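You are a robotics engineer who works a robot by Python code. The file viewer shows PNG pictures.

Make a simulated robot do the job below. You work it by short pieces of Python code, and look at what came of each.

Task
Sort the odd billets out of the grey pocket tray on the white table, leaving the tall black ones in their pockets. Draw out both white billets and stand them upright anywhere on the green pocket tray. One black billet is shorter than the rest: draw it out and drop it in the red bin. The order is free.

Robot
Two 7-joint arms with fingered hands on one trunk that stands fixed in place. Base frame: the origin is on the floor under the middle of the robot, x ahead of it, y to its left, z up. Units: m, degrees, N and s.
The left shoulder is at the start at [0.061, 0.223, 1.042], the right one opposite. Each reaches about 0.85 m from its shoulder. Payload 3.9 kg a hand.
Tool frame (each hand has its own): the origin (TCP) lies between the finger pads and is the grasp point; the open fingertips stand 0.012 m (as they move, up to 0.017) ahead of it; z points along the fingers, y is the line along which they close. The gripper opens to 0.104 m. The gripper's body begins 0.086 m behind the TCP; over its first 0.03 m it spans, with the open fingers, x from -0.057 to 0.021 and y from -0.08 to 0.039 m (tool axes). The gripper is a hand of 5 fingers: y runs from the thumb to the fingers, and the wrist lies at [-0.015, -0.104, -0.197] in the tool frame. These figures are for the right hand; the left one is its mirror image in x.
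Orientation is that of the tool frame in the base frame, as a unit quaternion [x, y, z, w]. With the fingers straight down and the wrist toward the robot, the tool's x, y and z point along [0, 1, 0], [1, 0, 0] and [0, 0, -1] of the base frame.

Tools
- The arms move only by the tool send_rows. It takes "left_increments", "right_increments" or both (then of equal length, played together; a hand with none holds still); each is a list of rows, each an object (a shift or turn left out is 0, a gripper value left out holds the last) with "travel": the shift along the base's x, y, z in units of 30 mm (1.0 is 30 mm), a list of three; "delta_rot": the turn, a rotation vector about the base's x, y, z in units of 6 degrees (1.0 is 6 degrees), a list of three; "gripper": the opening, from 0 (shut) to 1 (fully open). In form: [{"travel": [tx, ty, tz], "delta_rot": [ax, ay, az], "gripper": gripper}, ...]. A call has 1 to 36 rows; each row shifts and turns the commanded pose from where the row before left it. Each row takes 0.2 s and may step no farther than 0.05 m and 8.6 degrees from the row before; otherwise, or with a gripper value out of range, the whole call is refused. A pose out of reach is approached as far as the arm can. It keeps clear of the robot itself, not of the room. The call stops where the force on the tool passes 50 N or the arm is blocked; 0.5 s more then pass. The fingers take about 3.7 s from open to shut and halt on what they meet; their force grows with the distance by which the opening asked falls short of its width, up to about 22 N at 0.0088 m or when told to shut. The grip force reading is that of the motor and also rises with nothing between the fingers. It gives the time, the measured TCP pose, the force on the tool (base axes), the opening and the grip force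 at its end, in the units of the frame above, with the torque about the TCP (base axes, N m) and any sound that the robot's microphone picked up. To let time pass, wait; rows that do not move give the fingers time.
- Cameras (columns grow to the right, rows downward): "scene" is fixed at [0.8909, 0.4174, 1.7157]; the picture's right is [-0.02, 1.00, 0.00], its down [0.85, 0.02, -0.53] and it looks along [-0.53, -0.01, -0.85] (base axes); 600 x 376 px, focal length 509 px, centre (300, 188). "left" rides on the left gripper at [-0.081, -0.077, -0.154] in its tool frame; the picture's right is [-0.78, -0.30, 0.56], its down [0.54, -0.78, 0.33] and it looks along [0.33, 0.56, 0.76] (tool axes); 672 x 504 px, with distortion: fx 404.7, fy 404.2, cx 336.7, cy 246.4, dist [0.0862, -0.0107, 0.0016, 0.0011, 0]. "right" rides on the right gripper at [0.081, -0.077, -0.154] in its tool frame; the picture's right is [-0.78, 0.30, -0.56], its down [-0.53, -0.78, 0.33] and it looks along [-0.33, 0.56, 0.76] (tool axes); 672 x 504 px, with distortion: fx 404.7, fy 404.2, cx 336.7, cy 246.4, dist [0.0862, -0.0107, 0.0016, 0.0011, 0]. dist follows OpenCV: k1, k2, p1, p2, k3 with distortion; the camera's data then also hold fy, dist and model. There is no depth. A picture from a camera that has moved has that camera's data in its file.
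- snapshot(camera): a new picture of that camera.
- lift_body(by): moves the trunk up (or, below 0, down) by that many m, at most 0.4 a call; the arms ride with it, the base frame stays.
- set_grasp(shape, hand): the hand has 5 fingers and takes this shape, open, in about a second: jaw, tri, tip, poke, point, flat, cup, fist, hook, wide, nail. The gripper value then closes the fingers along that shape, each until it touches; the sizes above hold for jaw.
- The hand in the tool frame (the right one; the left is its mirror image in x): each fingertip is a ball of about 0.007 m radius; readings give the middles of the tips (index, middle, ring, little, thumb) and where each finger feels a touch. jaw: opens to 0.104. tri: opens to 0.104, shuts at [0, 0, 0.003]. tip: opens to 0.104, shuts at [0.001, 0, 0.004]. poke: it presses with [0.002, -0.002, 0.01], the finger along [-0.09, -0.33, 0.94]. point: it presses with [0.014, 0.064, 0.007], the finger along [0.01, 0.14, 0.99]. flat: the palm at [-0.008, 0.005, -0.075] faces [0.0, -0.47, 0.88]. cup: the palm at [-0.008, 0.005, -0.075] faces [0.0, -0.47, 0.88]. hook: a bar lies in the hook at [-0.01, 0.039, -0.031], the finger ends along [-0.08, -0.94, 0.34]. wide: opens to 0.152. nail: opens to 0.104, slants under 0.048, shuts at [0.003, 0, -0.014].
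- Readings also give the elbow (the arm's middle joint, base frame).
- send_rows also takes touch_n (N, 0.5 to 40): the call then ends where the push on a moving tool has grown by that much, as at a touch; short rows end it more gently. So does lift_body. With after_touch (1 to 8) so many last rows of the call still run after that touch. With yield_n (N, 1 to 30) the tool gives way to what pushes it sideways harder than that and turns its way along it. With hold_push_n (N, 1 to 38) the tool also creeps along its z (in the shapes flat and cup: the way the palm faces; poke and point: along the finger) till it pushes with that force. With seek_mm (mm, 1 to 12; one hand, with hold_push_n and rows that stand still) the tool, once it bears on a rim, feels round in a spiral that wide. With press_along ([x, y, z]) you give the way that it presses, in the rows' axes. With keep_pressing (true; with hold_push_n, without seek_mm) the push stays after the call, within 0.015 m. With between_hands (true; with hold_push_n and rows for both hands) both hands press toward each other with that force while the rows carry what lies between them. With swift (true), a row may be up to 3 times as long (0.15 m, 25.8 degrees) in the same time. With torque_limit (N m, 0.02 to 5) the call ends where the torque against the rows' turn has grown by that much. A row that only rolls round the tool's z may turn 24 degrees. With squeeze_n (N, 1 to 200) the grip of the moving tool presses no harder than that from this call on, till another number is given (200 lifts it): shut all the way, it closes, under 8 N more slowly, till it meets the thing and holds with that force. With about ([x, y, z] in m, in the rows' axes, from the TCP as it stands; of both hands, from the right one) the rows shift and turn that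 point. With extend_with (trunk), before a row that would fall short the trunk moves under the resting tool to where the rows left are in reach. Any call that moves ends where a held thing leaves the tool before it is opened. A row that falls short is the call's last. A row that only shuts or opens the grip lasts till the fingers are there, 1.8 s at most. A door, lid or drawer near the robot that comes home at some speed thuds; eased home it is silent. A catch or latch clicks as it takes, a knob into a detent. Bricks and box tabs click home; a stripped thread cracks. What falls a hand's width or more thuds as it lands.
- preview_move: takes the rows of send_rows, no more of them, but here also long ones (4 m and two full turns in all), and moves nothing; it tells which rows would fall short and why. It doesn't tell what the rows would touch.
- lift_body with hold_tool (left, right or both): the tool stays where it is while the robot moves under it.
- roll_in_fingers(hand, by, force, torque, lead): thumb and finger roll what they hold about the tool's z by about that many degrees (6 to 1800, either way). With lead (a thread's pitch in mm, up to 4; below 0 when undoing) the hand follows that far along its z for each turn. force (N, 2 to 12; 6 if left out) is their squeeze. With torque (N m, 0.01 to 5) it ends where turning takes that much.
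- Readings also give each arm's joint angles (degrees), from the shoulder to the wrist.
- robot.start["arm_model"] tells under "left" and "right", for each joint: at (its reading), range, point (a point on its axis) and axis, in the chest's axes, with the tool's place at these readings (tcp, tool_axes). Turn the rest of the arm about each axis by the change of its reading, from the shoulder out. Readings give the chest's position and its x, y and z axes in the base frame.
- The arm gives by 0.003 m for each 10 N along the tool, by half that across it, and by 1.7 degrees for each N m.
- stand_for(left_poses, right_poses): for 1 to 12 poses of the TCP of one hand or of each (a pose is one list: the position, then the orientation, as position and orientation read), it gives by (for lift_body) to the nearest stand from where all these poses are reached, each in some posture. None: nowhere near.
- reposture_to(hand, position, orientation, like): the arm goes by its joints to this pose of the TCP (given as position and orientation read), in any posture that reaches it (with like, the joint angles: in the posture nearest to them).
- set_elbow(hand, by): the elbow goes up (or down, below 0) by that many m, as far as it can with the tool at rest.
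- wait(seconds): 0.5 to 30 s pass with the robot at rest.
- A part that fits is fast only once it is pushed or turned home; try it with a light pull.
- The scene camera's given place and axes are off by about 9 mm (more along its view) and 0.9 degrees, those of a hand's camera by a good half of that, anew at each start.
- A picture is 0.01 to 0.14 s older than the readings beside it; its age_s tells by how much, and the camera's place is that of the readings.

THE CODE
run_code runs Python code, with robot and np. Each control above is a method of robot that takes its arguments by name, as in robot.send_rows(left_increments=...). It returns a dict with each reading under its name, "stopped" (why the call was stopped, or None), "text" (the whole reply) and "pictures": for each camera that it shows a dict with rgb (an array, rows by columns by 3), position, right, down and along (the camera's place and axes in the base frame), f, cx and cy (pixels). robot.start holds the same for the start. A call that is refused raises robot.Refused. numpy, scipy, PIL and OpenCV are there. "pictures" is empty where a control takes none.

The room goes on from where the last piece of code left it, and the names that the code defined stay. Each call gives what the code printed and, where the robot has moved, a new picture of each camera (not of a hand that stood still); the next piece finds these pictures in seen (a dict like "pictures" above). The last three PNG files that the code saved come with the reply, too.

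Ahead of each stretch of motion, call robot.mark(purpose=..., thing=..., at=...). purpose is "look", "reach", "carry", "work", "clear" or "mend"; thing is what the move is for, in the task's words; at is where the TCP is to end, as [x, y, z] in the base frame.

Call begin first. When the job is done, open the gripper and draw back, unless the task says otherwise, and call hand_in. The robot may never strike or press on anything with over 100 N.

Request:
begin()

```text
The code runs in /workdir/runs/start0.
t: 0.0
left_position: [0.3868, 0.4241, 1.1577]
left_orientation: [0.707, 0.707, -0.002, 0.0]
left_wrist_force: [-0.1, 0.5, 1.0]
left_torque: [0.02, 0.03, 0.05]
left_gripper_width: 0.1038
left_finger_force: 0.0
left_shape: jaw
left_fingertips: [[-0.0066, 0.0579, 0.0033], [0.0106, 0.0592, 0.0033], [0.0277, 0.0604, -0.0003], [0.0427, 0.0571, -0.019], [-0.0003, -0.0591, 0.0023]]
left_joint angles: [125.4, 73.4, -53.6, 99.2, 90.6, -115.3, 24.8]
left_elbow: [0.1536, 0.5345, 1.1012]
right_position: [0.4339, 0.0582, 1.1307]
right_orientation: [0.707, 0.707, -0.001, 0.0]
right_wrist_force: [-0.4, -0.3, 0.1]
right_torque: [0.03, -0.02, 0.01]
right_gripper_width: 0.1037
right_finger_force: 0.1
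right_shape: jaw
right_fingertips: [[0.0059, 0.0587, 0.0036], [-0.0101, 0.0597, 0.0037], [-0.0275, 0.0588, 0.0], [-0.0436, 0.0574, -0.019], [-0.0004, -0.0588, 0.0017]]
right_joint angles: [131.1, 6.5, -70.1, 90.7, -96.2, 109.1, -97.8]
right_elbow: [0.3414, -0.2412, 1.2168]
trunk travel left (down, up): [-0.168, 0.224]
chest position: [0.0225, 0.0016, 1.049]
chest axes: [[0.9838, -0.0006, -0.1791], [0.0002, 1.0, -0.0022], [0.1792, 0.0021, 0.9838]]
at 0 s; pictures: scene, right, left
```

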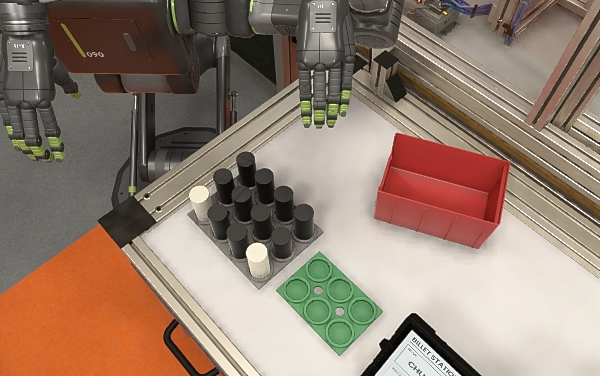

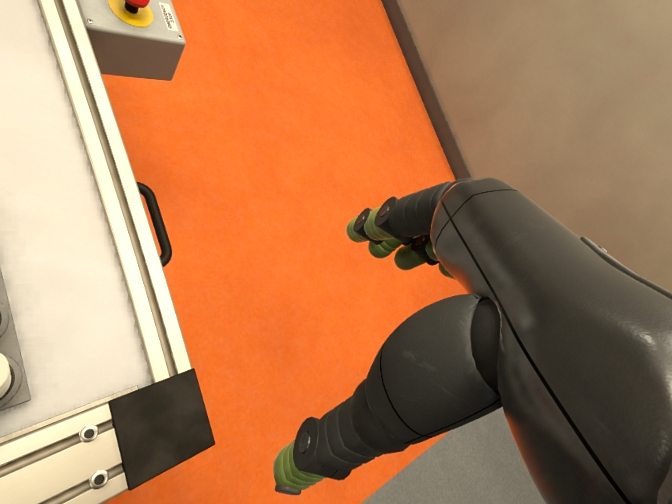

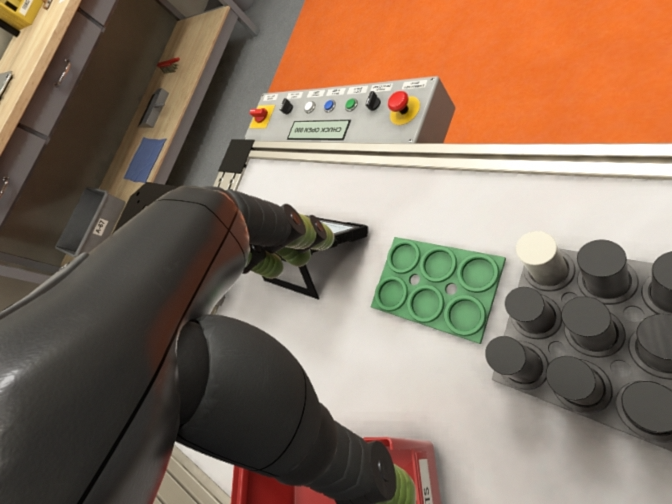

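```python
from PIL import Image
import cv2, json
S=robot.start
print(S.keys())
for c,p in S['pictures'].items():
    print(c,{k:(v if k!='rgb' else v.shape) for k,v in p.items()})
print(S['arm_model'])
def crop(p,box,s,name):
    im=Image.fromarray(np.asarray(p['rgb']).astype(np.uint8)).crop(box)
    im=im.resize((im.width*s,im.height*s),Image.BICUBIC); im.save(name)
crop(S['pictures']['scene'],(170,135,400,365),5,'a.png')
crop(S['pictures']['left'],(360,210,672,450),4,'b.png')
```

```text
dict_keys(['stopped', 'text', 't', 'left_position', 'left_orientation', 'left_wrist_force', 'left_torque', 'left_gripper_width', 'left_finger_force', 'left_shape', 'left_fingertips', 'left_joint angles', 'left_elbow', 'right_position', 'right_orientation', 'right_wrist_force', 'right_torque', 'right_gripper_width', 'right_finger_force', 'right_shape', 'right_fingertips', 'right_joint angles', 'right_elbow', 'trunk travel left (down, up)', 'chest position', 'chest axes', 'pictures', 'arm_model'])
scene {'position': array([0.8909, 0.4174, 1.7157]), 'right': array([-0.0246,  0.9997,  0.    ]), 'down': array([ 0.8506,  0.0209, -0.5255]), 'along': array([-0.5253, -0.0129, -0.8508]), 'f': 509.1, 'cx': 300.0, 'cy': 188.0, 'age_s': 0.088, 'rgb': (376, 600, 3)}
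right {'position': array([0.3563, 0.1399, 1.2842]), 'right': array([ 0.2959, -0.7754,  0.5578]), 'down': array([-0.7783, -0.5343, -0.3299]), 'along': array([ 0.5538, -0.3364, -0.7616]), 'f': 404.7, 'cx': 336.7, 'cy': 246.4, 'fy': 404.2, 'dist': array([ 0.0862, -0.0107,  0.0016,  0.0011,  0.    ]), 'model': 'radial', 'age_s': 0.033, 'rgb': (504, 672, 3)}
left {'position': array([0.3101, 0.3418, 1.3102]), 'right': array([-0.2979, -0.7759, -0.5559]), 'down': array([-0.7761,  0.5361, -0.3322]), 'along': array([ 0.5559,  0.3325, -0.762 ]), 'f': 404.7, 'cx': 336.7, 'cy': 246.4, 'fy': 404.2, 'dist': array([ 0.0862, -0.0107,  0.0016,  0.0011,  0.    ]), 'model': 'radial', 'age_s': 0.043, 'rgb': (504, 672, 3)}
{'left': {'at': [125.45, 73.45, -53.58, 99.2, 90.59, -115.31, 24.75], 'range': [[-66.0, 170.0], [-23.0, 147.0], [-147.0, 147.0], [2.0, 144.0], [-164.0, 164.0], [-115.0, 115.0], [-172.0, 172.0]], 'point': [[0.0385, 0.1512, 0.0008], [0.0385, 0.2207, 0.0009], [0.0612, 0.3149, 0.0174], [0.12, 0.5301, 0.0744], [0.1489, 0.5113, 0.1671], [0.1987, 0.4329, 0.3505], [0.2391, 0.433, 0.3132]], 'axis': [[0.0004, -1.0, -0.0022], [-0.581, -0.002, 0.8139], [-0.2315, -0.9583, -0.1676], [0.9308, -0.1681, -0.3247], [-0.2423, 0.3814, -0.8921], [-0.2833, -0.9072, -0.311], [-0.7353, -0.0027, 0.6777]], 'slides': [False, False, False, False, False, False, False], 'tcp': [0.3368, 0.4186, 0.1751], 'tool_axes': [[-0.0005, 1.0, 0.0034], [0.9838, -0.0002, 0.1794], [0.1794, 0.0035, -0.9838]]}, 'right': {'at': [131.06, 6.47, -70.13, 90.74, -96.25, 109.1, -97.8], 'range': [[-66.0, 170.0], [-23.0, 147.0], [-147.0, 147.0], [2.0, 144.0], [-164.0, 164.0], [-115.0, 115.0], [-172.0, 172.0]], 'point': [[0.0386, -0.1558, 0.0001], [0.0386, -0.2254, 0.0], [0.1122, -0.2365, 0.0642], [0.2809, -0.2439, 0.2205], [0.281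, -0.1555, 0.2646], [0.2494, 0.0368, 0.3302], [0.2898, 0.0369, 0.2929]], 'axis': [[0.0004, -1.0, -0.0022], [0.6578, 0.0019, -0.7532], [0.7485, -0.1138, 0.6534], [-0.6473, -0.3394, 0.6825], [-0.1538, 0.9351, 0.3192], [-0.6717, 0.138, -0.7279], [0.7352, 0.0025, -0.6779]], 'slides': [False, False, False, False, False, False, False], 'tcp': [0.3875, 0.0524, 0.1549], 'tool_axes': [[-0.0002, 1.0, 0.0034], [0.9838, -0.0004, 0.1791], [0.1791, 0.0034, -0.9838]]}}
at 0 s; pictures: a.png, b.png
```

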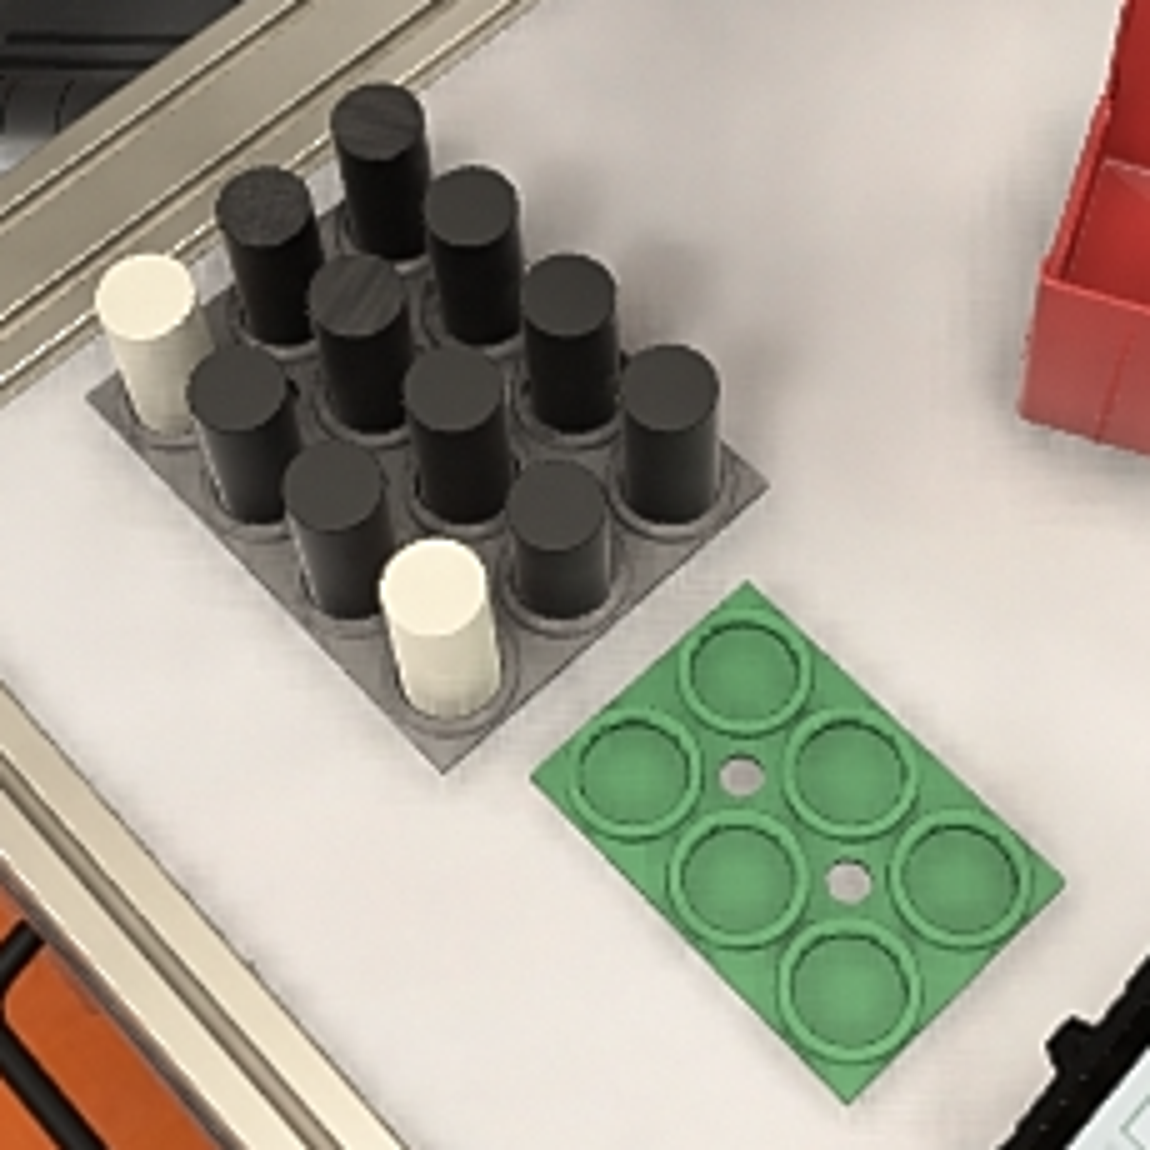

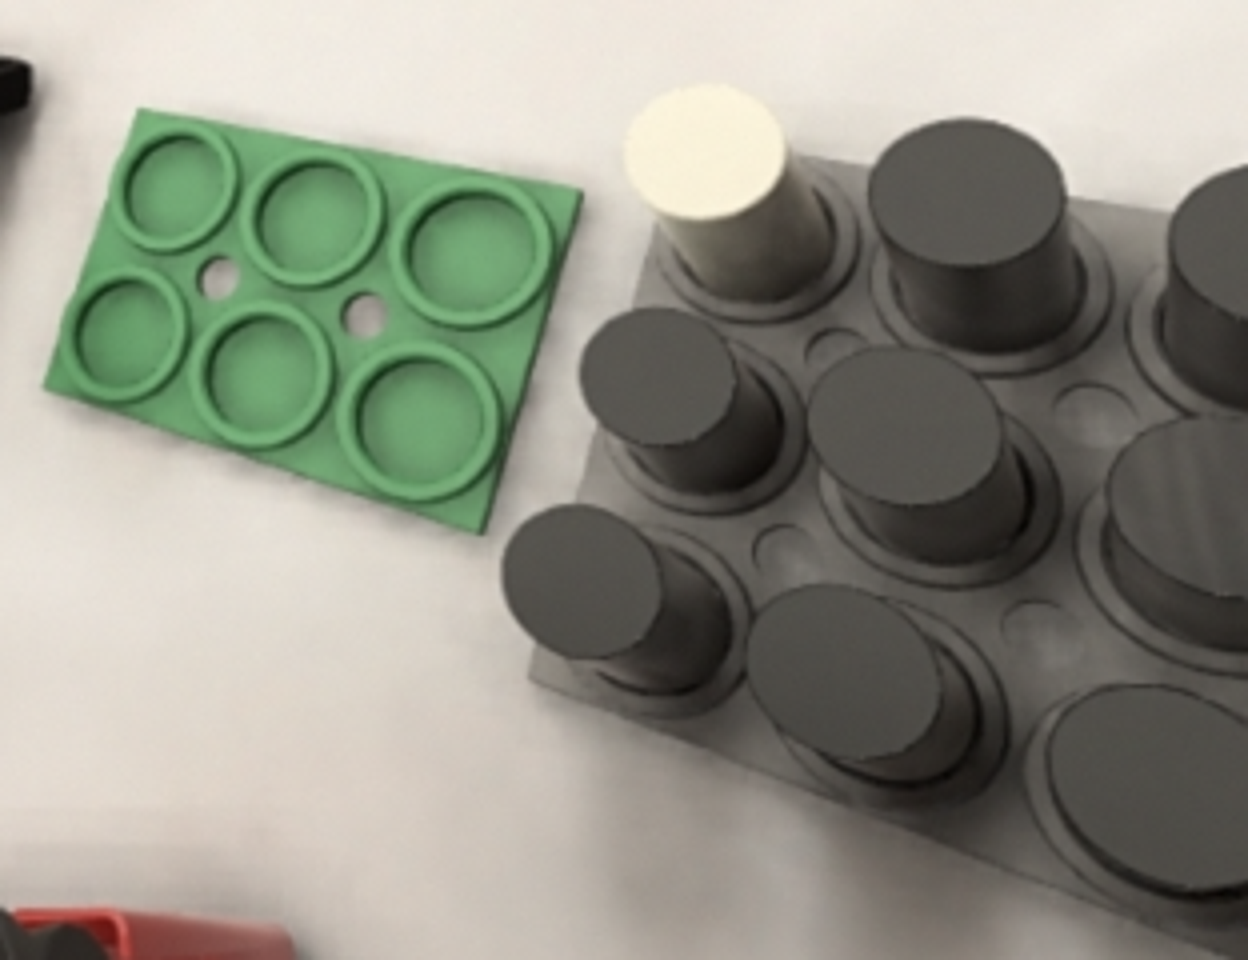

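```python
def ray(p,u,v):
    if 'dist' in p:
        K=np.array([[p['f'],0,p['cx']],[0,p['fy'],p['cy']],[0,0,1]])
        x,y=cv2.undistortPoints(np.array([[[u,v]]],float),K,np.array(p['dist'],float))[0,0]
    else:
        x,y=(u-p['cx'])/p['f'],(v-p['cy'])/p['f']
    d=x*np.array(p['right'])+y*np.array(p['down'])+np.array(p['along'])
    return np.array(p['position']),d/np.linalg.norm(d)
def proj(p,X):
    X=np.atleast_2d(X)-np.array(p['position'])
    R=np.array([p['right'],p['down'],p['along']])
    c=X@R.T
    x,y=c[:,0]/c[:,2],c[:,1]/c[:,2]
    if 'dist' in p:
        k1,k2,p1,p2,k3=p['dist']; r2=x*x+y*y; k=1+k1*r2+k2*r2**2+k3*r2**3
        x,y=x*k+2*p1*x*y+p2*(r2+2*x*x), y*k+p1*(r2+2*y*y)+2*p2*x*y
        return np.stack([p['f']*x+p['cx'],p['fy']*y+p['cy']],1)
    return np.stack([p['f']*x+p['cx'],p['f']*y+p['cy']],1)
def tri(rays):
    A=np.zeros((3,3));b=np.zeros(3)
    for o,d in rays:
        M=np.eye(3)-np.outer(d,d);A+=M;b+=M@o
    X=np.linalg.solve(A,b)
    return X,[np.linalg.norm(np.cross(X-o,d)) for o,d in rays]
def onz(p,u,v,z):
    o,d=ray(p,u,v);return o+d*(z-o[2])/d[2]
sc=S['pictures']['scene'];lf=S['pictures']['left'];rt=S['pictures']['right']
a=lambda u,v:(170+u/5-0.5,135+v/5-0.5)
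b=lambda u,v:(360+u/4-0.5,210+v/4-0.5)
pairs={'g1':((530,777),(583,190)),'g2':((746,580),(483,533)),'g3':((848,1105),(138,108)),'g4':((1066,884),(44,387)),
'h1':((741,775),(364,315)),'h2':((848,881),(217,278)),
'W1':((433,586),(706,152)),'short':((556,504),(657,376)),'c':((670,388),(581,582)),
'r1a':((333,486),(966,192)),'r1b':((454,389),(906,425)),'r1c':((568,295),(845,673)),'gc':((770,486),(528,678))}
np.set_printoptions(precision=4,suppress=True,linewidth=150)
for k,(p,q) in pairs.items():
    X,e=tri([ray(sc,*a(*p)),ray(lf,*b(*q))]);print(k,X,np.round(e,4))
crop(sc,(0,0,600,376),2,'a.png')
crop(rt,(0,250,250,504),4,'b.png')
crop(lf,(0,0,672,504),2,'c.png')
```

```text
g1 [0.5376 0.3589 0.7608] [0.0017 0.0017]
g2 [0.4527 0.4429 0.7635] [0.002 0.002]
g3 [0.6608 0.4817 0.7619] [0.0017 0.0017]
g4 [0.5763 0.5661 0.7616] [0.0022 0.0022]
h1 [0.5359 0.4418 0.7635] [0.0016 0.0016]
h2 [0.5773 0.4831 0.7632] [0.0015 0.0015]
W1 [0.4951 0.3246 0.8452] [0.0011 0.0011]
short [0.4523 0.3681 0.8294] [0.0012 0.0012]
c [0.4095 0.4112 0.8464] [0.0012 0.0012]
r1a [0.4543 0.2835 0.845 ] [0.0011 0.0011]
r1b [0.4112 0.3266 0.8452] [0.0015 0.0015]
r1c [0.3678 0.3696 0.8459] [0.0012 0.0012]
gc [0.4092 0.4527 0.7628] [0.002 0.002]
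at 0 s; pictures: a.png, b.png, c.png
```

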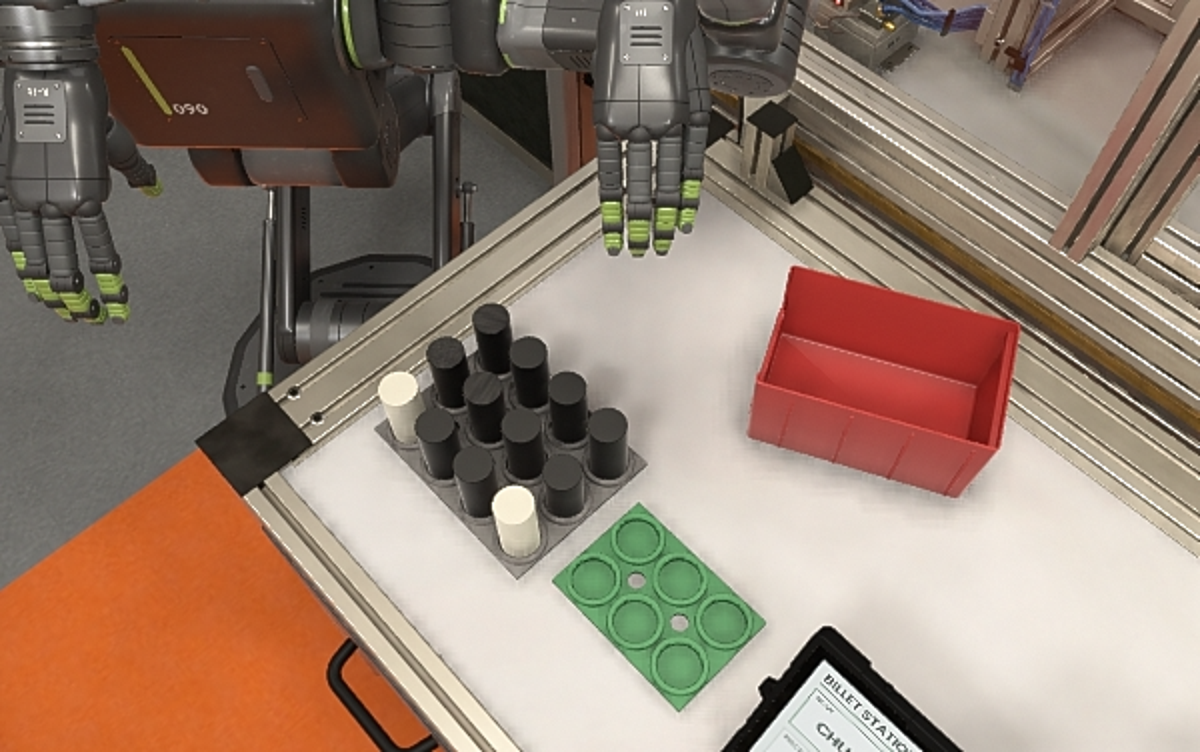

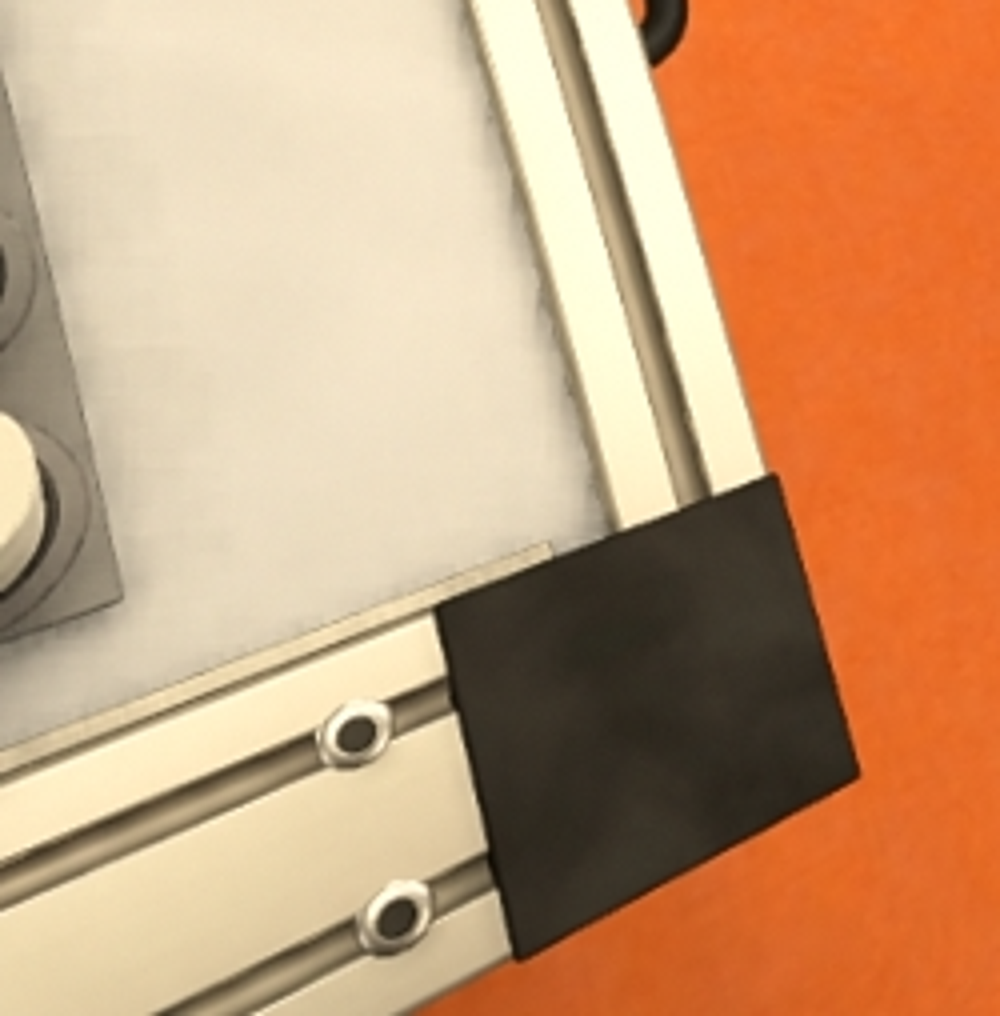

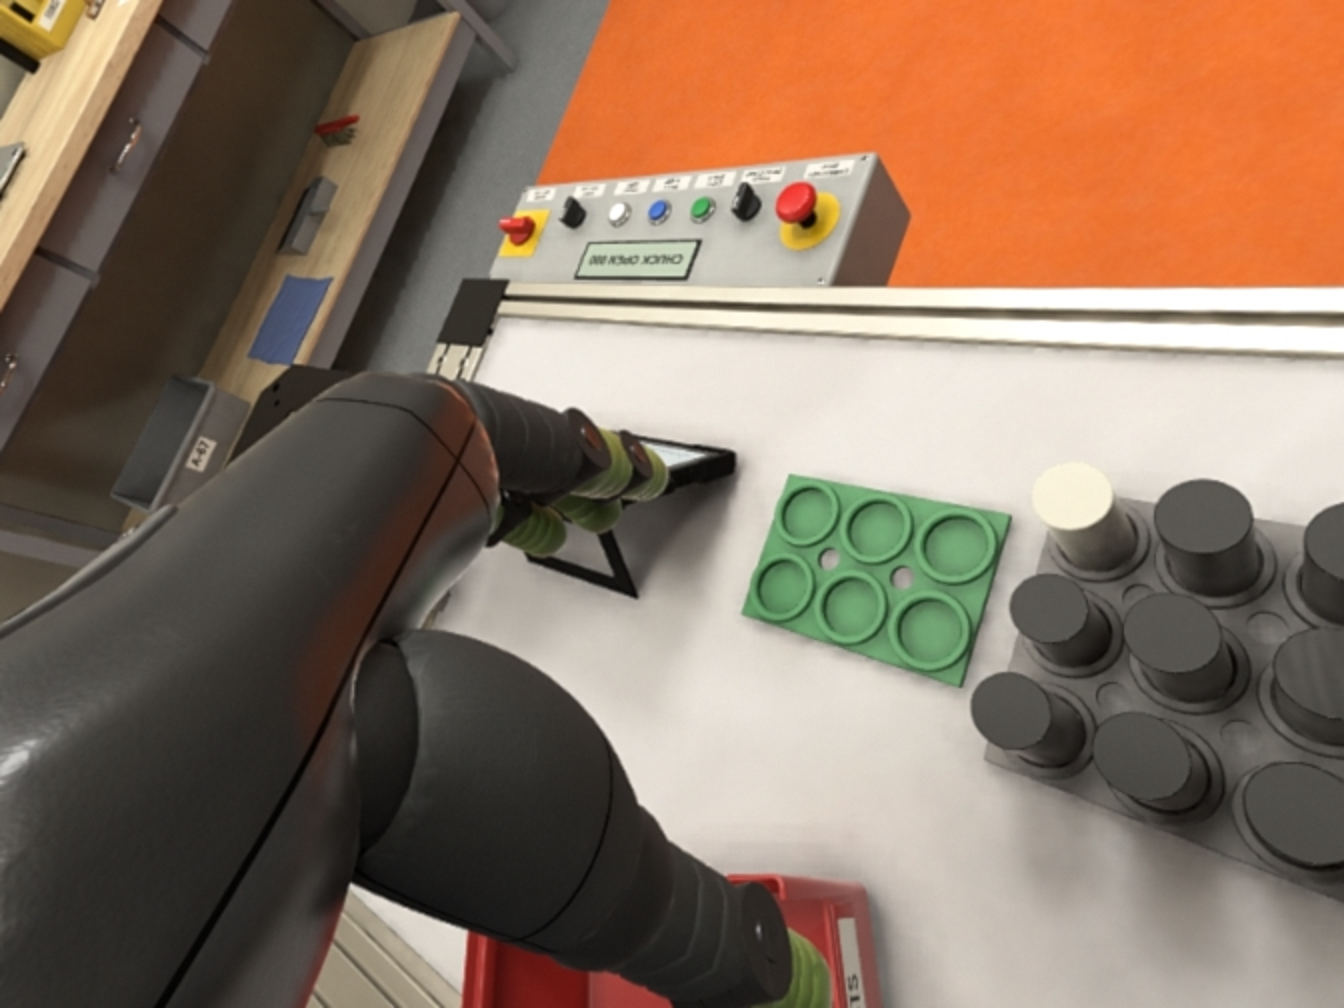

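```python
tops={'W1':(433,586),'S':(556,504),'c':(670,388),'r1a':(333,486),'r1b':(454,389),'r1c':(568,295),'r2a':(238,388),'r2b':(357,295),'r2c':(471,205),'W2':(146,296),'r3b':(265,206),'r3c':(378,121)}
for k,p in tops.items(): print(k,onz(sc,*a(*p),0.8455))
gp={'p00':(634,773),'p01':(745,670),'p10':(738,879),'p11':(850,773),'p20':(849,990),'p21':(960,879)}
for k,p in gp.items(): print(k,onz(sc,*a(*p),0.768))
print('dia',np.linalg.norm(onz(sc,*a(381,586),0.8455)-onz(sc,*a(486,586),0.8455)), 'pocket in',np.linalg.norm(onz(sc,*a(579,773),0.768)-onz(sc,*a(689,773),0.768)))
for n,(u,v) in {'binfootL':(749,437),'binfootR':(957,497)}.items(): print(n,onz(sc,u/2,v/2,0.76))
for z in (0.84,0.86,0.88):
    print(z,[onz(sc,u/2,v/2,z)[:2] for u,v in ((756,378),(997,449),(1019,324),(792,267))])
for n,(u,v) in {'post':(790,200),'rail':(1200,480),'rail2':(810,50),'rail3':(1060,245),'tabletcorner':(828,630)}.items(): print(n,onz(sc,u/2,v/2,0.78))
X,e=tri([ray(sc,*a(86,398)),ray(rt,122/4-.5,250+598/4-.5)]);print(X,e)
X,e=tri([ray(sc,318/2-.5,418/2-.5),ray(rt,355/4-.5,250+735/4-.5)]);print(X,e)
X,e=tri([ray(sc,294/2-.5,393/2-.5),ray(rt,395/4-.5,250+916/4-.5)]);print(X,e)
p0=np.array(S['left_position'])
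pts=[[0.495,0.323,0.91],[0.495,0.323,0.825],[0.495,0.323,0.87],[0.58,0.44,0.87],[0.372,0.2,0.9],[0.372,0.2,0.825],[0.452,0.368,0.81],[0.38,0.68,0.95]]
rows=[];q=p0
for p in pts: rows.append({'travel':list((np.array(p)-q)/0.03)});q=np.array(p)
print(robot.preview_move(left_increments=rows)['text'])
```

```text
W1 [0.4952 0.3258 0.8455]
S [0.4601 0.3701 0.8455]
c [0.4087 0.4124 0.8455]
r1a [0.4546 0.2847 0.8455]
r1b [0.4113 0.3281 0.8455]
r1c [0.3673 0.3708 0.8455]
r2a [0.4129 0.2438 0.8455]
r2b [0.3694 0.2866 0.8455]
r2c [0.3255 0.3294 0.8455]
W2 [0.372  0.2025 0.8455]
r3b [0.328  0.2455 0.8455]
r3c [0.2847 0.2881 0.8455]
p00 [0.5375 0.4015 0.768 ]
p01 [0.4934 0.4445 0.768 ]
p10 [0.5788 0.4423 0.768 ]
p11 [0.5354 0.4857 0.768 ]
p20 [0.6201 0.4839 0.768 ]
p21 [0.5767 0.5269 0.768 ]
dia 0.03916330193742139 pocket in 0.04287626335253304
binfootL [0.3732 0.5632 0.76  ]
binfootR [0.4379 0.7733 0.76  ]
0.84 [array([0.3487, 0.5616]), array([0.4238, 0.7903]), array([0.2757, 0.8398]), array([0.2065, 0.6085])]
0.86 [array([0.3611, 0.5583]), array([0.4345, 0.7818]), array([0.2897, 0.8301]), array([0.2221, 0.6041])]
0.88 [array([0.3735, 0.555 ]), array([0.4451, 0.7733]), array([0.3038, 0.8205]), array([0.2377, 0.5998])]
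post [0.0574 0.6268 0.78  ]
rail [0.4223 1.0157 0.78  ]
rail2 [-0.2095  0.6732  0.78  ]
rail3 [0.1193 0.9384 0.78  ]
tabletcorner [0.5873 0.6234 0.78  ]
[0.3784 0.1583 0.766 ] [np.float64(0.006196051758420082), np.float64(0.006196051758420116)]
[0.3687 0.0976 0.7716] [np.float64(0.006235933009404818), np.float64(0.006235933009404806)]
[0.3389 0.0671 0.7731] [np.float64(0.005881159455066133), np.float64(0.005881159455066201)]
left hand would fall short: row 5, 6, 7 (row 5: joint 4 at its end (1 is at the shoulder); short by 0.035 m and 0.0 degrees; another posture of the arm reaches the last pose; with extend_with the robot looks for a place from which the rows are in reach)
left fingertips at the last pose, as now bent (base frame): [[0.437, 0.672, 0.948], [0.438, 0.689, 0.947], [0.439, 0.706, 0.951], [0.436, 0.721, 0.97], [0.32, 0.678, 0.949]]
at 0 s; pictures: scene
```

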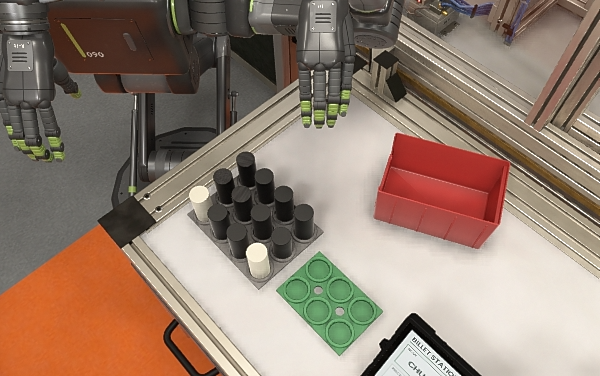

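```python
from scipy.spatial.transform import Rotation as Rot
def prev(pts,p0,y0=0):
    rows=[];q=np.array(p0);y=y0
    for p in pts:
        rows.append({'travel':list((np.array(p[:3])-q)/0.03),'delta_rot':[0,0,(p[3]-y)/6]});q=np.array(p[:3]);y=p[3]
    r=robot.preview_move(left_increments=rows);print(r['text']);return r
for yw in (-45,-70,-90):
    print(yw)
    r=prev([[0.495,0.323,0.91,0],[0.495,0.323,0.825,0],[0.495,0.323,0.87,0],[0.58,0.44,0.87,0],[0.58,0.44,0.825,0],[0.58,0.44,0.9,0],[0.372,0.2,0.9,yw],[0.372,0.2,0.825,yw],[0.372,0.2,0.94,yw],[0.493,0.444,0.94,yw/2],[0.493,0.444,0.825,yw/2],[0.493,0.444,0.9,yw/2],[0.452,0.368,0.9,0],[0.452,0.368,0.81,0],[0.452,0.368,0.94,0],[0.35,0.68,0.97,20]],p0)
print(r.keys())
```

```text
-45
every row is in reach
left fingertips at the last pose, as now bent (base frame): [[0.406, 0.693, 0.968], [0.401, 0.709, 0.967], [0.396, 0.725, 0.971], [0.388, 0.738, 0.99], [0.294, 0.658, 0.969]]
-70
every row is in reach
left fingertips at the last pose, as now bent (base frame): [[0.406, 0.693, 0.968], [0.401, 0.709, 0.967], [0.396, 0.725, 0.971], [0.388, 0.738, 0.99], [0.294, 0.658, 0.969]]
-90
every row is in reach
left fingertips at the last pose, as now bent (base frame): [[0.406, 0.693, 0.968], [0.401, 0.709, 0.967], [0.396, 0.725, 0.971], [0.388, 0.738, 0.99], [0.294, 0.658, 0.969]]
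dict_keys(['stopped', 'text', 'every row is in reach', 'left fingertips at the last pose, as now bent (base frame)', 'pictures'])
at 0 s; pictures: scene
```

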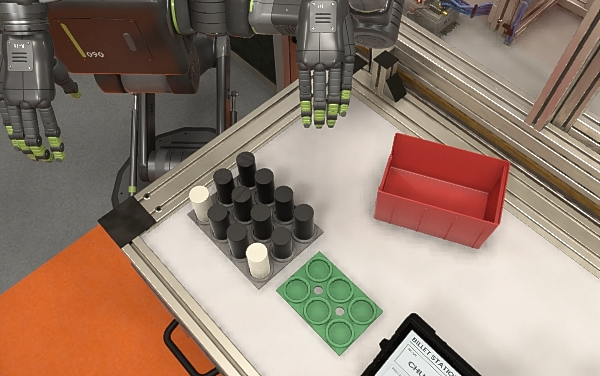

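```python
R0=Rot.from_matrix(np.array([[0,1,0],[1,0,0],[0,0,-1]]).T)
def Ryaw(y): return Rot.from_euler('z',y,degrees=True)*R0
last=dict(S)
def show(r):
    for k in ['stopped','t','left_position','left_orientation','left_wrist_force','left_torque','left_gripper_width','left_finger_force','left_fingertips','left_joint angles','left_elbow']:
        print(k,r.get(k))
    for k in r:
        if 'touch' in k or 'sound' in k or 'mean' in k: print(k,r[k])
def path_rows(way,Rt=None,g=None,step=0.035,rstep=7,n=None,blend=0.03,gfrac=(0,1),rfrac=(0,1)):
    p=np.array(last['left_position']);Rc=Rot.from_quat(last['left_orientation'])
    P=[p]+[np.array(w,float) for w in way]
    pts=[P[0]]
    for i in range(1,len(P)-1):
        d0=P[i]-P[i-1];d1=P[i+1]-P[i];l0=np.linalg.norm(d0);l1=np.linalg.norm(d1)
        A=P[i]-d0/l0*min(blend,l0/2);B=P[i]+d1/l1*min(blend,l1/2)
        for t in np.linspace(0,1,9): pts.append((1-t)**2*A+2*t*(1-t)*P[i]+t*t*B)
    pts.append(P[-1]);pts=np.array(pts)
    s=np.r_[0,np.cumsum(np.linalg.norm(np.diff(pts,axis=0),axis=1))]
    rv=(Rt*Rc.inv()).as_rotvec(degrees=True) if Rt is not None else np.zeros(3)
    if n is None: n=int(max(2,np.ceil(1.35*s[-1]/step),np.ceil(1.35*np.linalg.norm(rv)/rstep/(rfrac[1]-rfrac[0]))))
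    t=np.linspace(0,1,n+1);u=0.3*t+0.7*(3*t*t-2*t**3)
    Q=np.stack([np.interp(u*s[-1],s,pts[:,k]) for k in range(3)],1)
    ur=np.clip((u-rfrac[0])/(rfrac[1]-rfrac[0]),0,1)
    rows=[]
    for i in range(n):
        row={'travel':[float(x) for x in (Q[i+1]-Q[i])/0.03],'delta_rot':[float(x) for x in rv*(ur[i+1]-ur[i])/6]}
        if g is not None and u[i+1]>=gfrac[0]: row['gripper']=float(g)
        rows.append(row)
    return rows
def go(way,Rt=None,g=None,kw={},**k):
    global last
    rows=path_rows(way,Rt,g,**k)
    r=robot.send_rows(left_increments=rows,**kw);last=r;print(len(rows),'rows');show(r);return r
robot.mark(purpose='reach',thing='white billet',at=[0.495,0.322,0.885])
r=robot.set_grasp(shape='tri',hand='left');print(r['text']);last=r
r=go([[0.495,0.322,0.93],[0.495,0.322,0.885]],Ryaw(0),g=0.6,step=0.045)
```

```text
t: 0.9
left_position: [0.3869, 0.4245, 1.1572]
left_orientation: [0.707, 0.707, -0.002, 0.0]
left_wrist_force: [0.2, 0.0, -0.1]
left_torque: [0.02, -0.01, -0.01]
left_gripper_width: 0.1021
left_finger_force: 0.1
left_shape: tri
left_fingertips: [[-0.0078, 0.0579, 0.0025], [0.0087, 0.0589, 0.0043], [0.0251, -0.0076, -0.0509], [0.0355, -0.0092, -0.0563], [-0.0003, -0.0591, 0.0023]]
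left_joint angles: [125.4, 73.5, -53.6, 99.2, 90.6, -115.3, 24.7]
left_elbow: [0.155, 0.5306, 1.0999]
right_position: [0.4341, 0.0586, 1.1306]
right_orientation: [0.707, 0.707, -0.001, 0.0]
right_wrist_force: [0.3, -0.1, 0.4]
right_torque: [0.0, 0.02, 0.03]
right_gripper_width: 0.1037
right_finger_force: 0.1
right_shape: jaw
right_fingertips: [[0.0059, 0.0587, 0.0036], [-0.0101, 0.0597, 0.0037], [-0.0275, 0.0588, 0.0], [-0.0436, 0.0574, -0.019], [-0.0004, -0.0588, 0.0017]]
right_joint angles: [131.1, 6.4, -70.2, 90.6, -96.2, 109.1, -97.9]
right_elbow: [0.3414, -0.2412, 1.2168]
trunk travel left (down, up): [-0.168, 0.224]
chest position: [0.0225, 0.0016, 1.049]
chest axes: [[0.9838, -0.0004, -0.1791], [0.0, 1.0, -0.0022], [0.1791, 0.0022, 0.9838]]
10 rows
stopped None
t 4.0
left_position [0.4949, 0.3192, 0.887]
left_orientation [0.707, 0.707, 0.001, 0.0]
left_wrist_force [0.3, -0.1, -0.2]
left_torque [-0.01, -0.01, 0.06]
left_gripper_width 0.0621
left_finger_force 0.1
left_fingertips [[-0.0087, 0.0379, 0.004], [0.0092, 0.0377, 0.0044], [0.0247, -0.0069, -0.0551], [0.0378, -0.008, -0.0617], [0.0003, -0.0383, 0.0032]]
left_joint angles [91.3, 74.2, -71.3, 120.5, 66.1, -74.1, 47.6]
left_elbow [0.1663, 0.5337, 1.0342]
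at 4 s; pictures: scene, left
```

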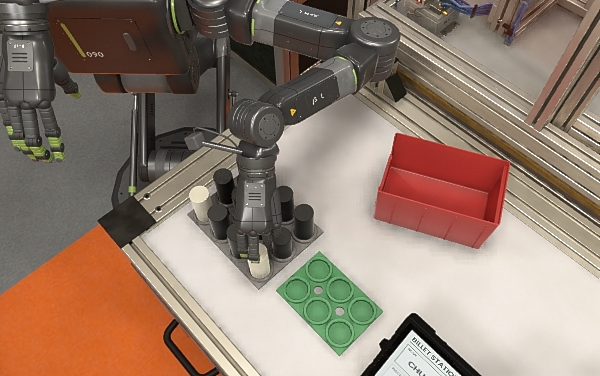

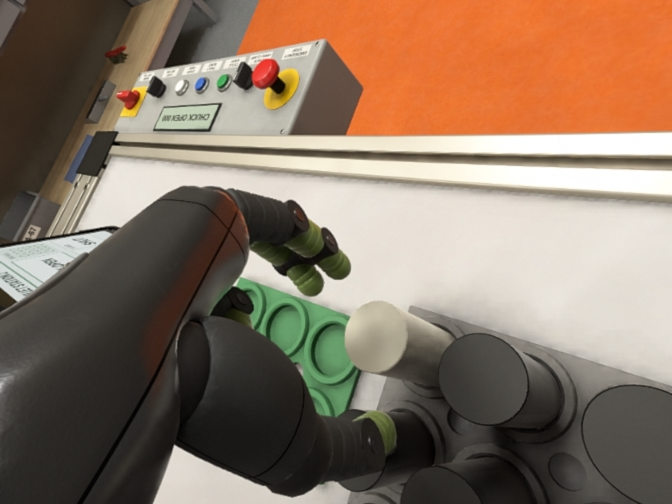

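```python
L1=seen['left'];S1=seen['scene'];r1=dict(last)
print({k:v for k,v in L1.items() if k!='rgb'});print(last['text'])
from PIL import ImageDraw
def circ(c,r,n=72):
    t=np.linspace(0,2*np.pi,n+1);return np.array(c)+r*np.stack([np.cos(t),np.sin(t),0*t],1)
def over(p,box,s,name,curves=(),pts=()):
    im=Image.fromarray(np.asarray(p['rgb']).astype(np.uint8)).crop(box)
    im=im.resize((im.width*s,im.height*s),Image.BICUBIC);d=ImageDraw.Draw(im)
    for c in curves:
        q=(proj(p,c)+0.5-np.array(box[:2]))*s;d.line([tuple(x) for x in q],fill=(255,0,255),width=1)
    for X in pts:
        q=(proj(p,X)[0]+0.5-np.array(box[:2]))*s
        rr=0.007*p['f']/np.dot(np.array(X)-p['position'],p['along'])*s
        d.ellipse([q[0]-rr,q[1]-rr,q[0]+rr,q[1]+rr],outline=(0,255,255))
    im.save(name)
def tips(r): return Rot.from_quat(r['left_orientation']).apply(np.array(r['left_fingertips']))+np.array(r['left_position'])
cs=[circ(c,0.02) for c in ([0.4951,0.3246,0.8452],[0.4543,0.2835,0.845],[0.4523,0.3681,0.8294])]+[circ([0.5375,0.400,0.768],0.022)]
over(L1,(220,190,580,504),4,'a.png',cs,tips(last))
over(S1,(200,200,320,300),10,'b.png',cs,tips(last))
```

```text
{'position': array([0.4166, 0.2371, 1.0394]), 'right': array([-0.2954, -0.7769, -0.556 ]), 'down': array([-0.7765,  0.5343, -0.3341]), 'along': array([ 0.5566,  0.333 , -0.7611]), 'f': 404.7, 'cx': 336.7, 'cy': 246.4, 'fy': 404.2, 'dist': array([ 0.0862, -0.0107,  0.0016,  0.0011,  0.    ]), 'model': 'radial', 'age_s': 0.038}
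t: 4.0
left_position: [0.4949, 0.3192, 0.887]
left_orientation: [0.707, 0.707, 0.001, 0.0]
left_wrist_force: [0.3, -0.1, -0.2]
left_torque: [-0.01, -0.01, 0.06]
left_gripper_width: 0.0621
left_finger_force: 0.1
left_shape: tri
left_fingertips: [[-0.0087, 0.0379, 0.004], [0.0092, 0.0377, 0.0044], [0.0247, -0.0069, -0.0551], [0.0378, -0.008, -0.0617], [0.0003, -0.0383, 0.0032]]
left_joint angles: [91.3, 74.2, -71.3, 120.5, 66.1, -74.1, 47.6]
left_elbow: [0.1663, 0.5337, 1.0342]
right_position: [0.4341, 0.0583, 1.1307]
right_orientation: [0.707, 0.707, -0.001, 0.0]
right_wrist_force: [-0.4, -0.3, -0.2]
right_torque: [0.0, -0.04, 0.0]
right_gripper_width: 0.1037
right_finger_force: 0.0
right_shape: jaw
right_fingertips: [[0.0059, 0.0587, 0.0036], [-0.0101, 0.0597, 0.0037], [-0.0275, 0.0588, 0.0], [-0.0436, 0.0574, -0.019], [-0.0004, -0.0588, 0.0017]]
right_joint angles: [131.0, 6.4, -70.2, 90.7, -96.2, 109.1, -97.8]
right_elbow: [0.3414, -0.2412, 1.2168]
left joints allow a turn about the tool's z of: [200.0, -130.0]
trunk travel left (down, up): [-0.168, 0.224]
chest position: [0.0226, 0.0013, 1.0494]
chest axes: [[0.9839, -0.0004, -0.1788], [0.0, 1.0, -0.0019], [0.1788, 0.0019, 0.9839]]
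at 4 s; pictures: a.png, b.png
```

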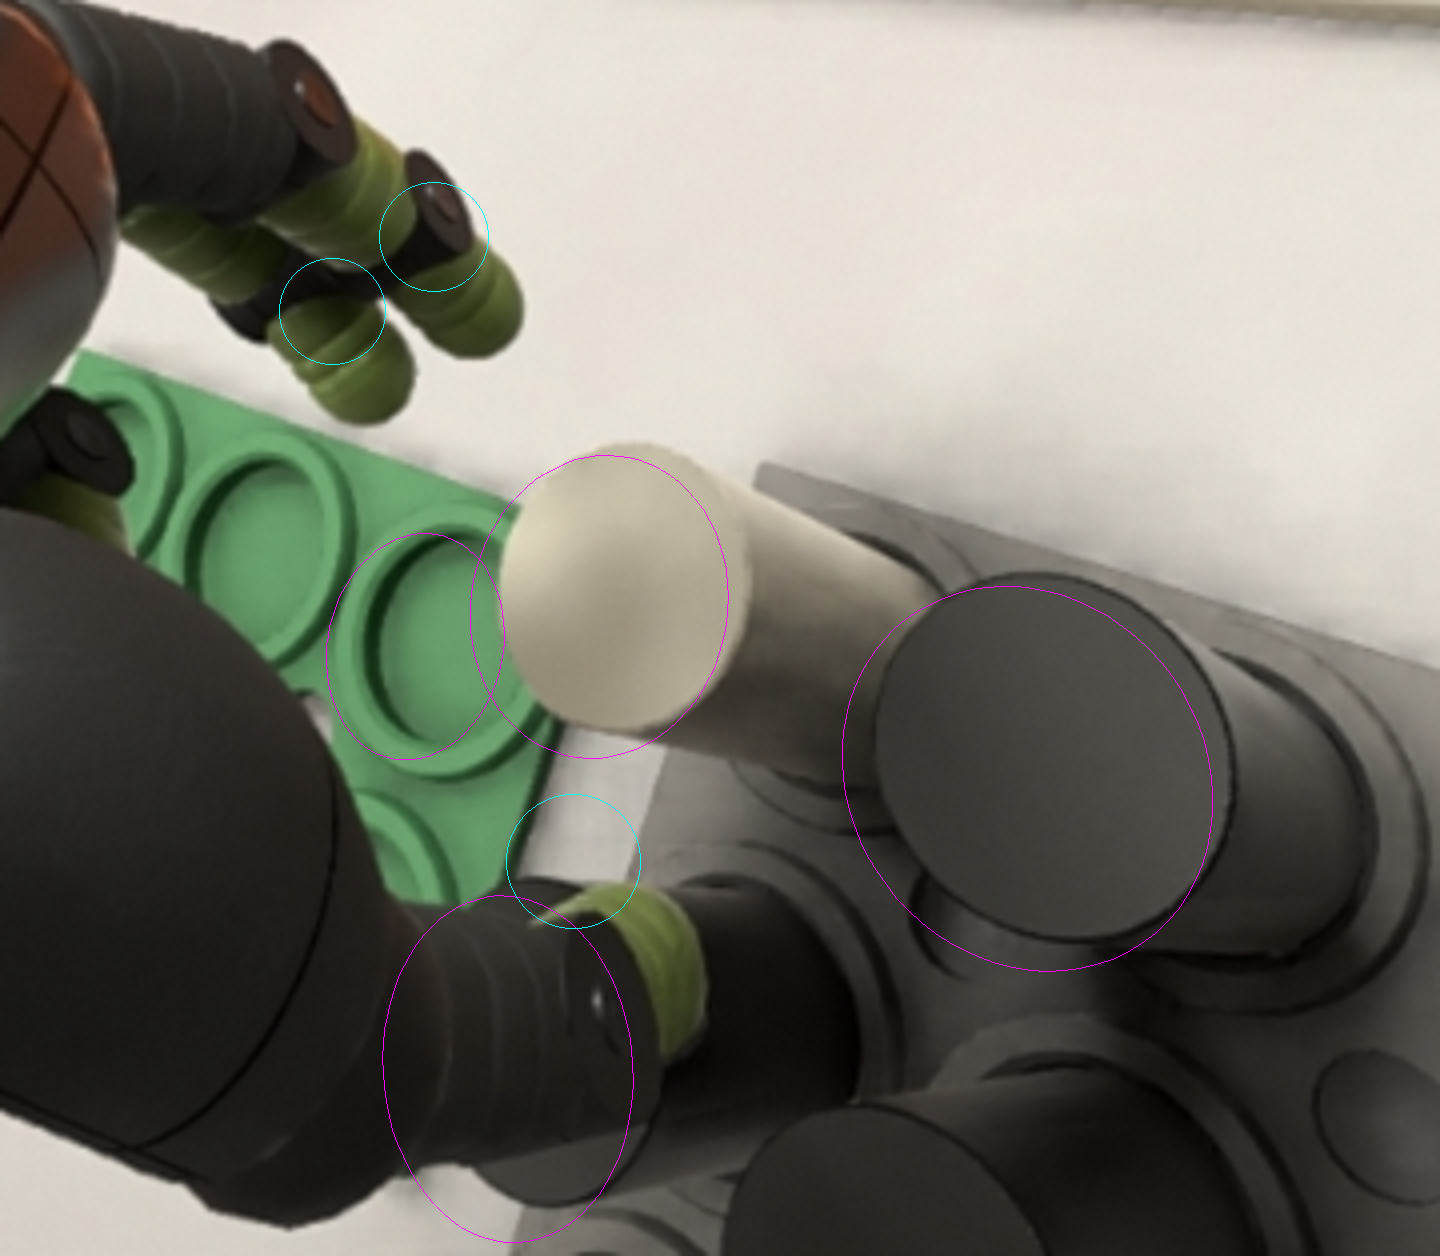

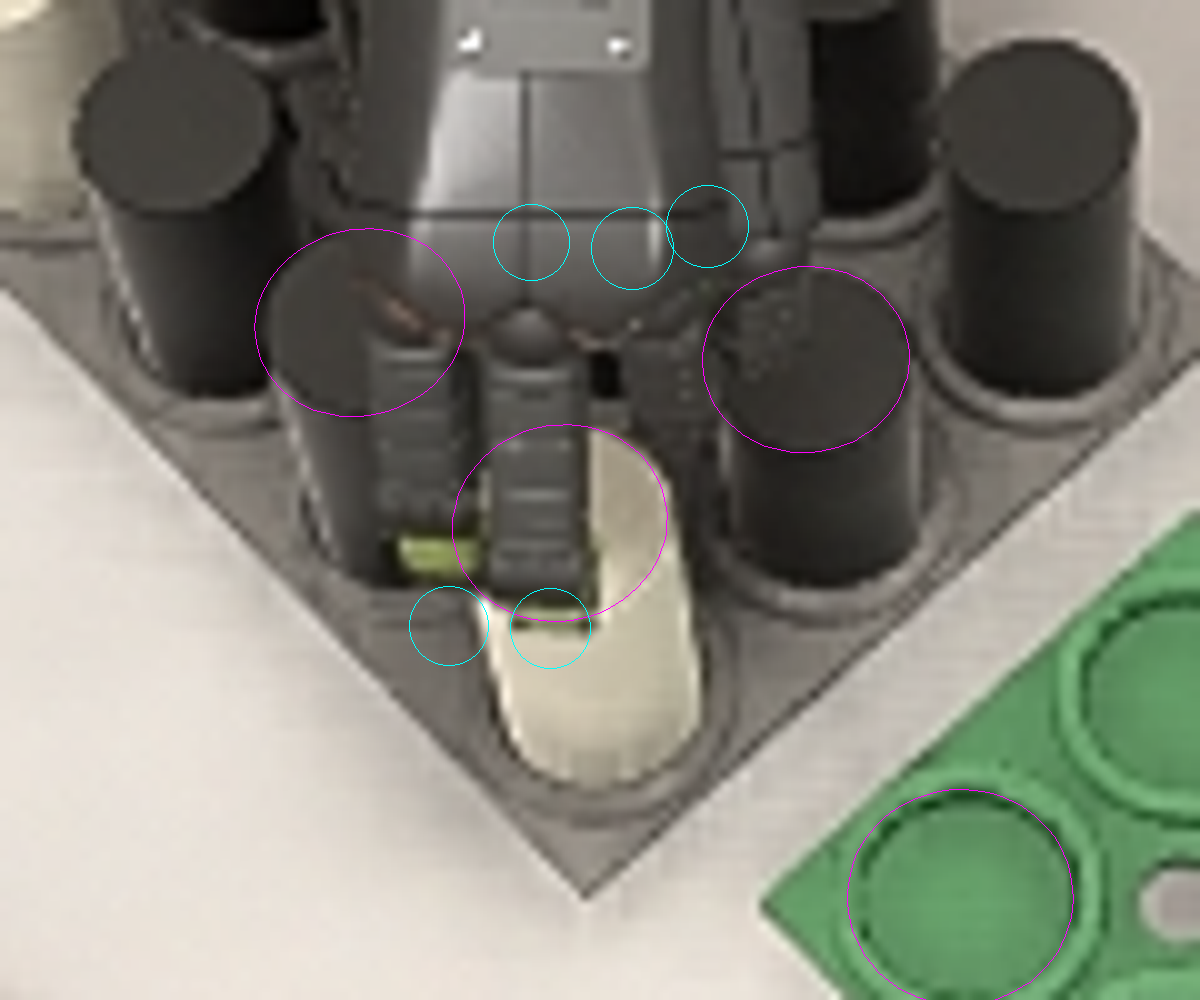

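```python
def tipsR(r): return Rot.from_quat(r['right_orientation']).apply(np.array(r['right_fingertips']))+np.array(r['right_position'])
over(lf,(230,190,440,504),4,'a.png',[],tips(S))
over(sc,(285,80,365,140),14,'b.png',[],tips(S))
over(sc,(0,80,90,170),12,'c.png',[],tipsR(S))
```

```text
at 4 s; pictures: a.png, b.png, c.png
```

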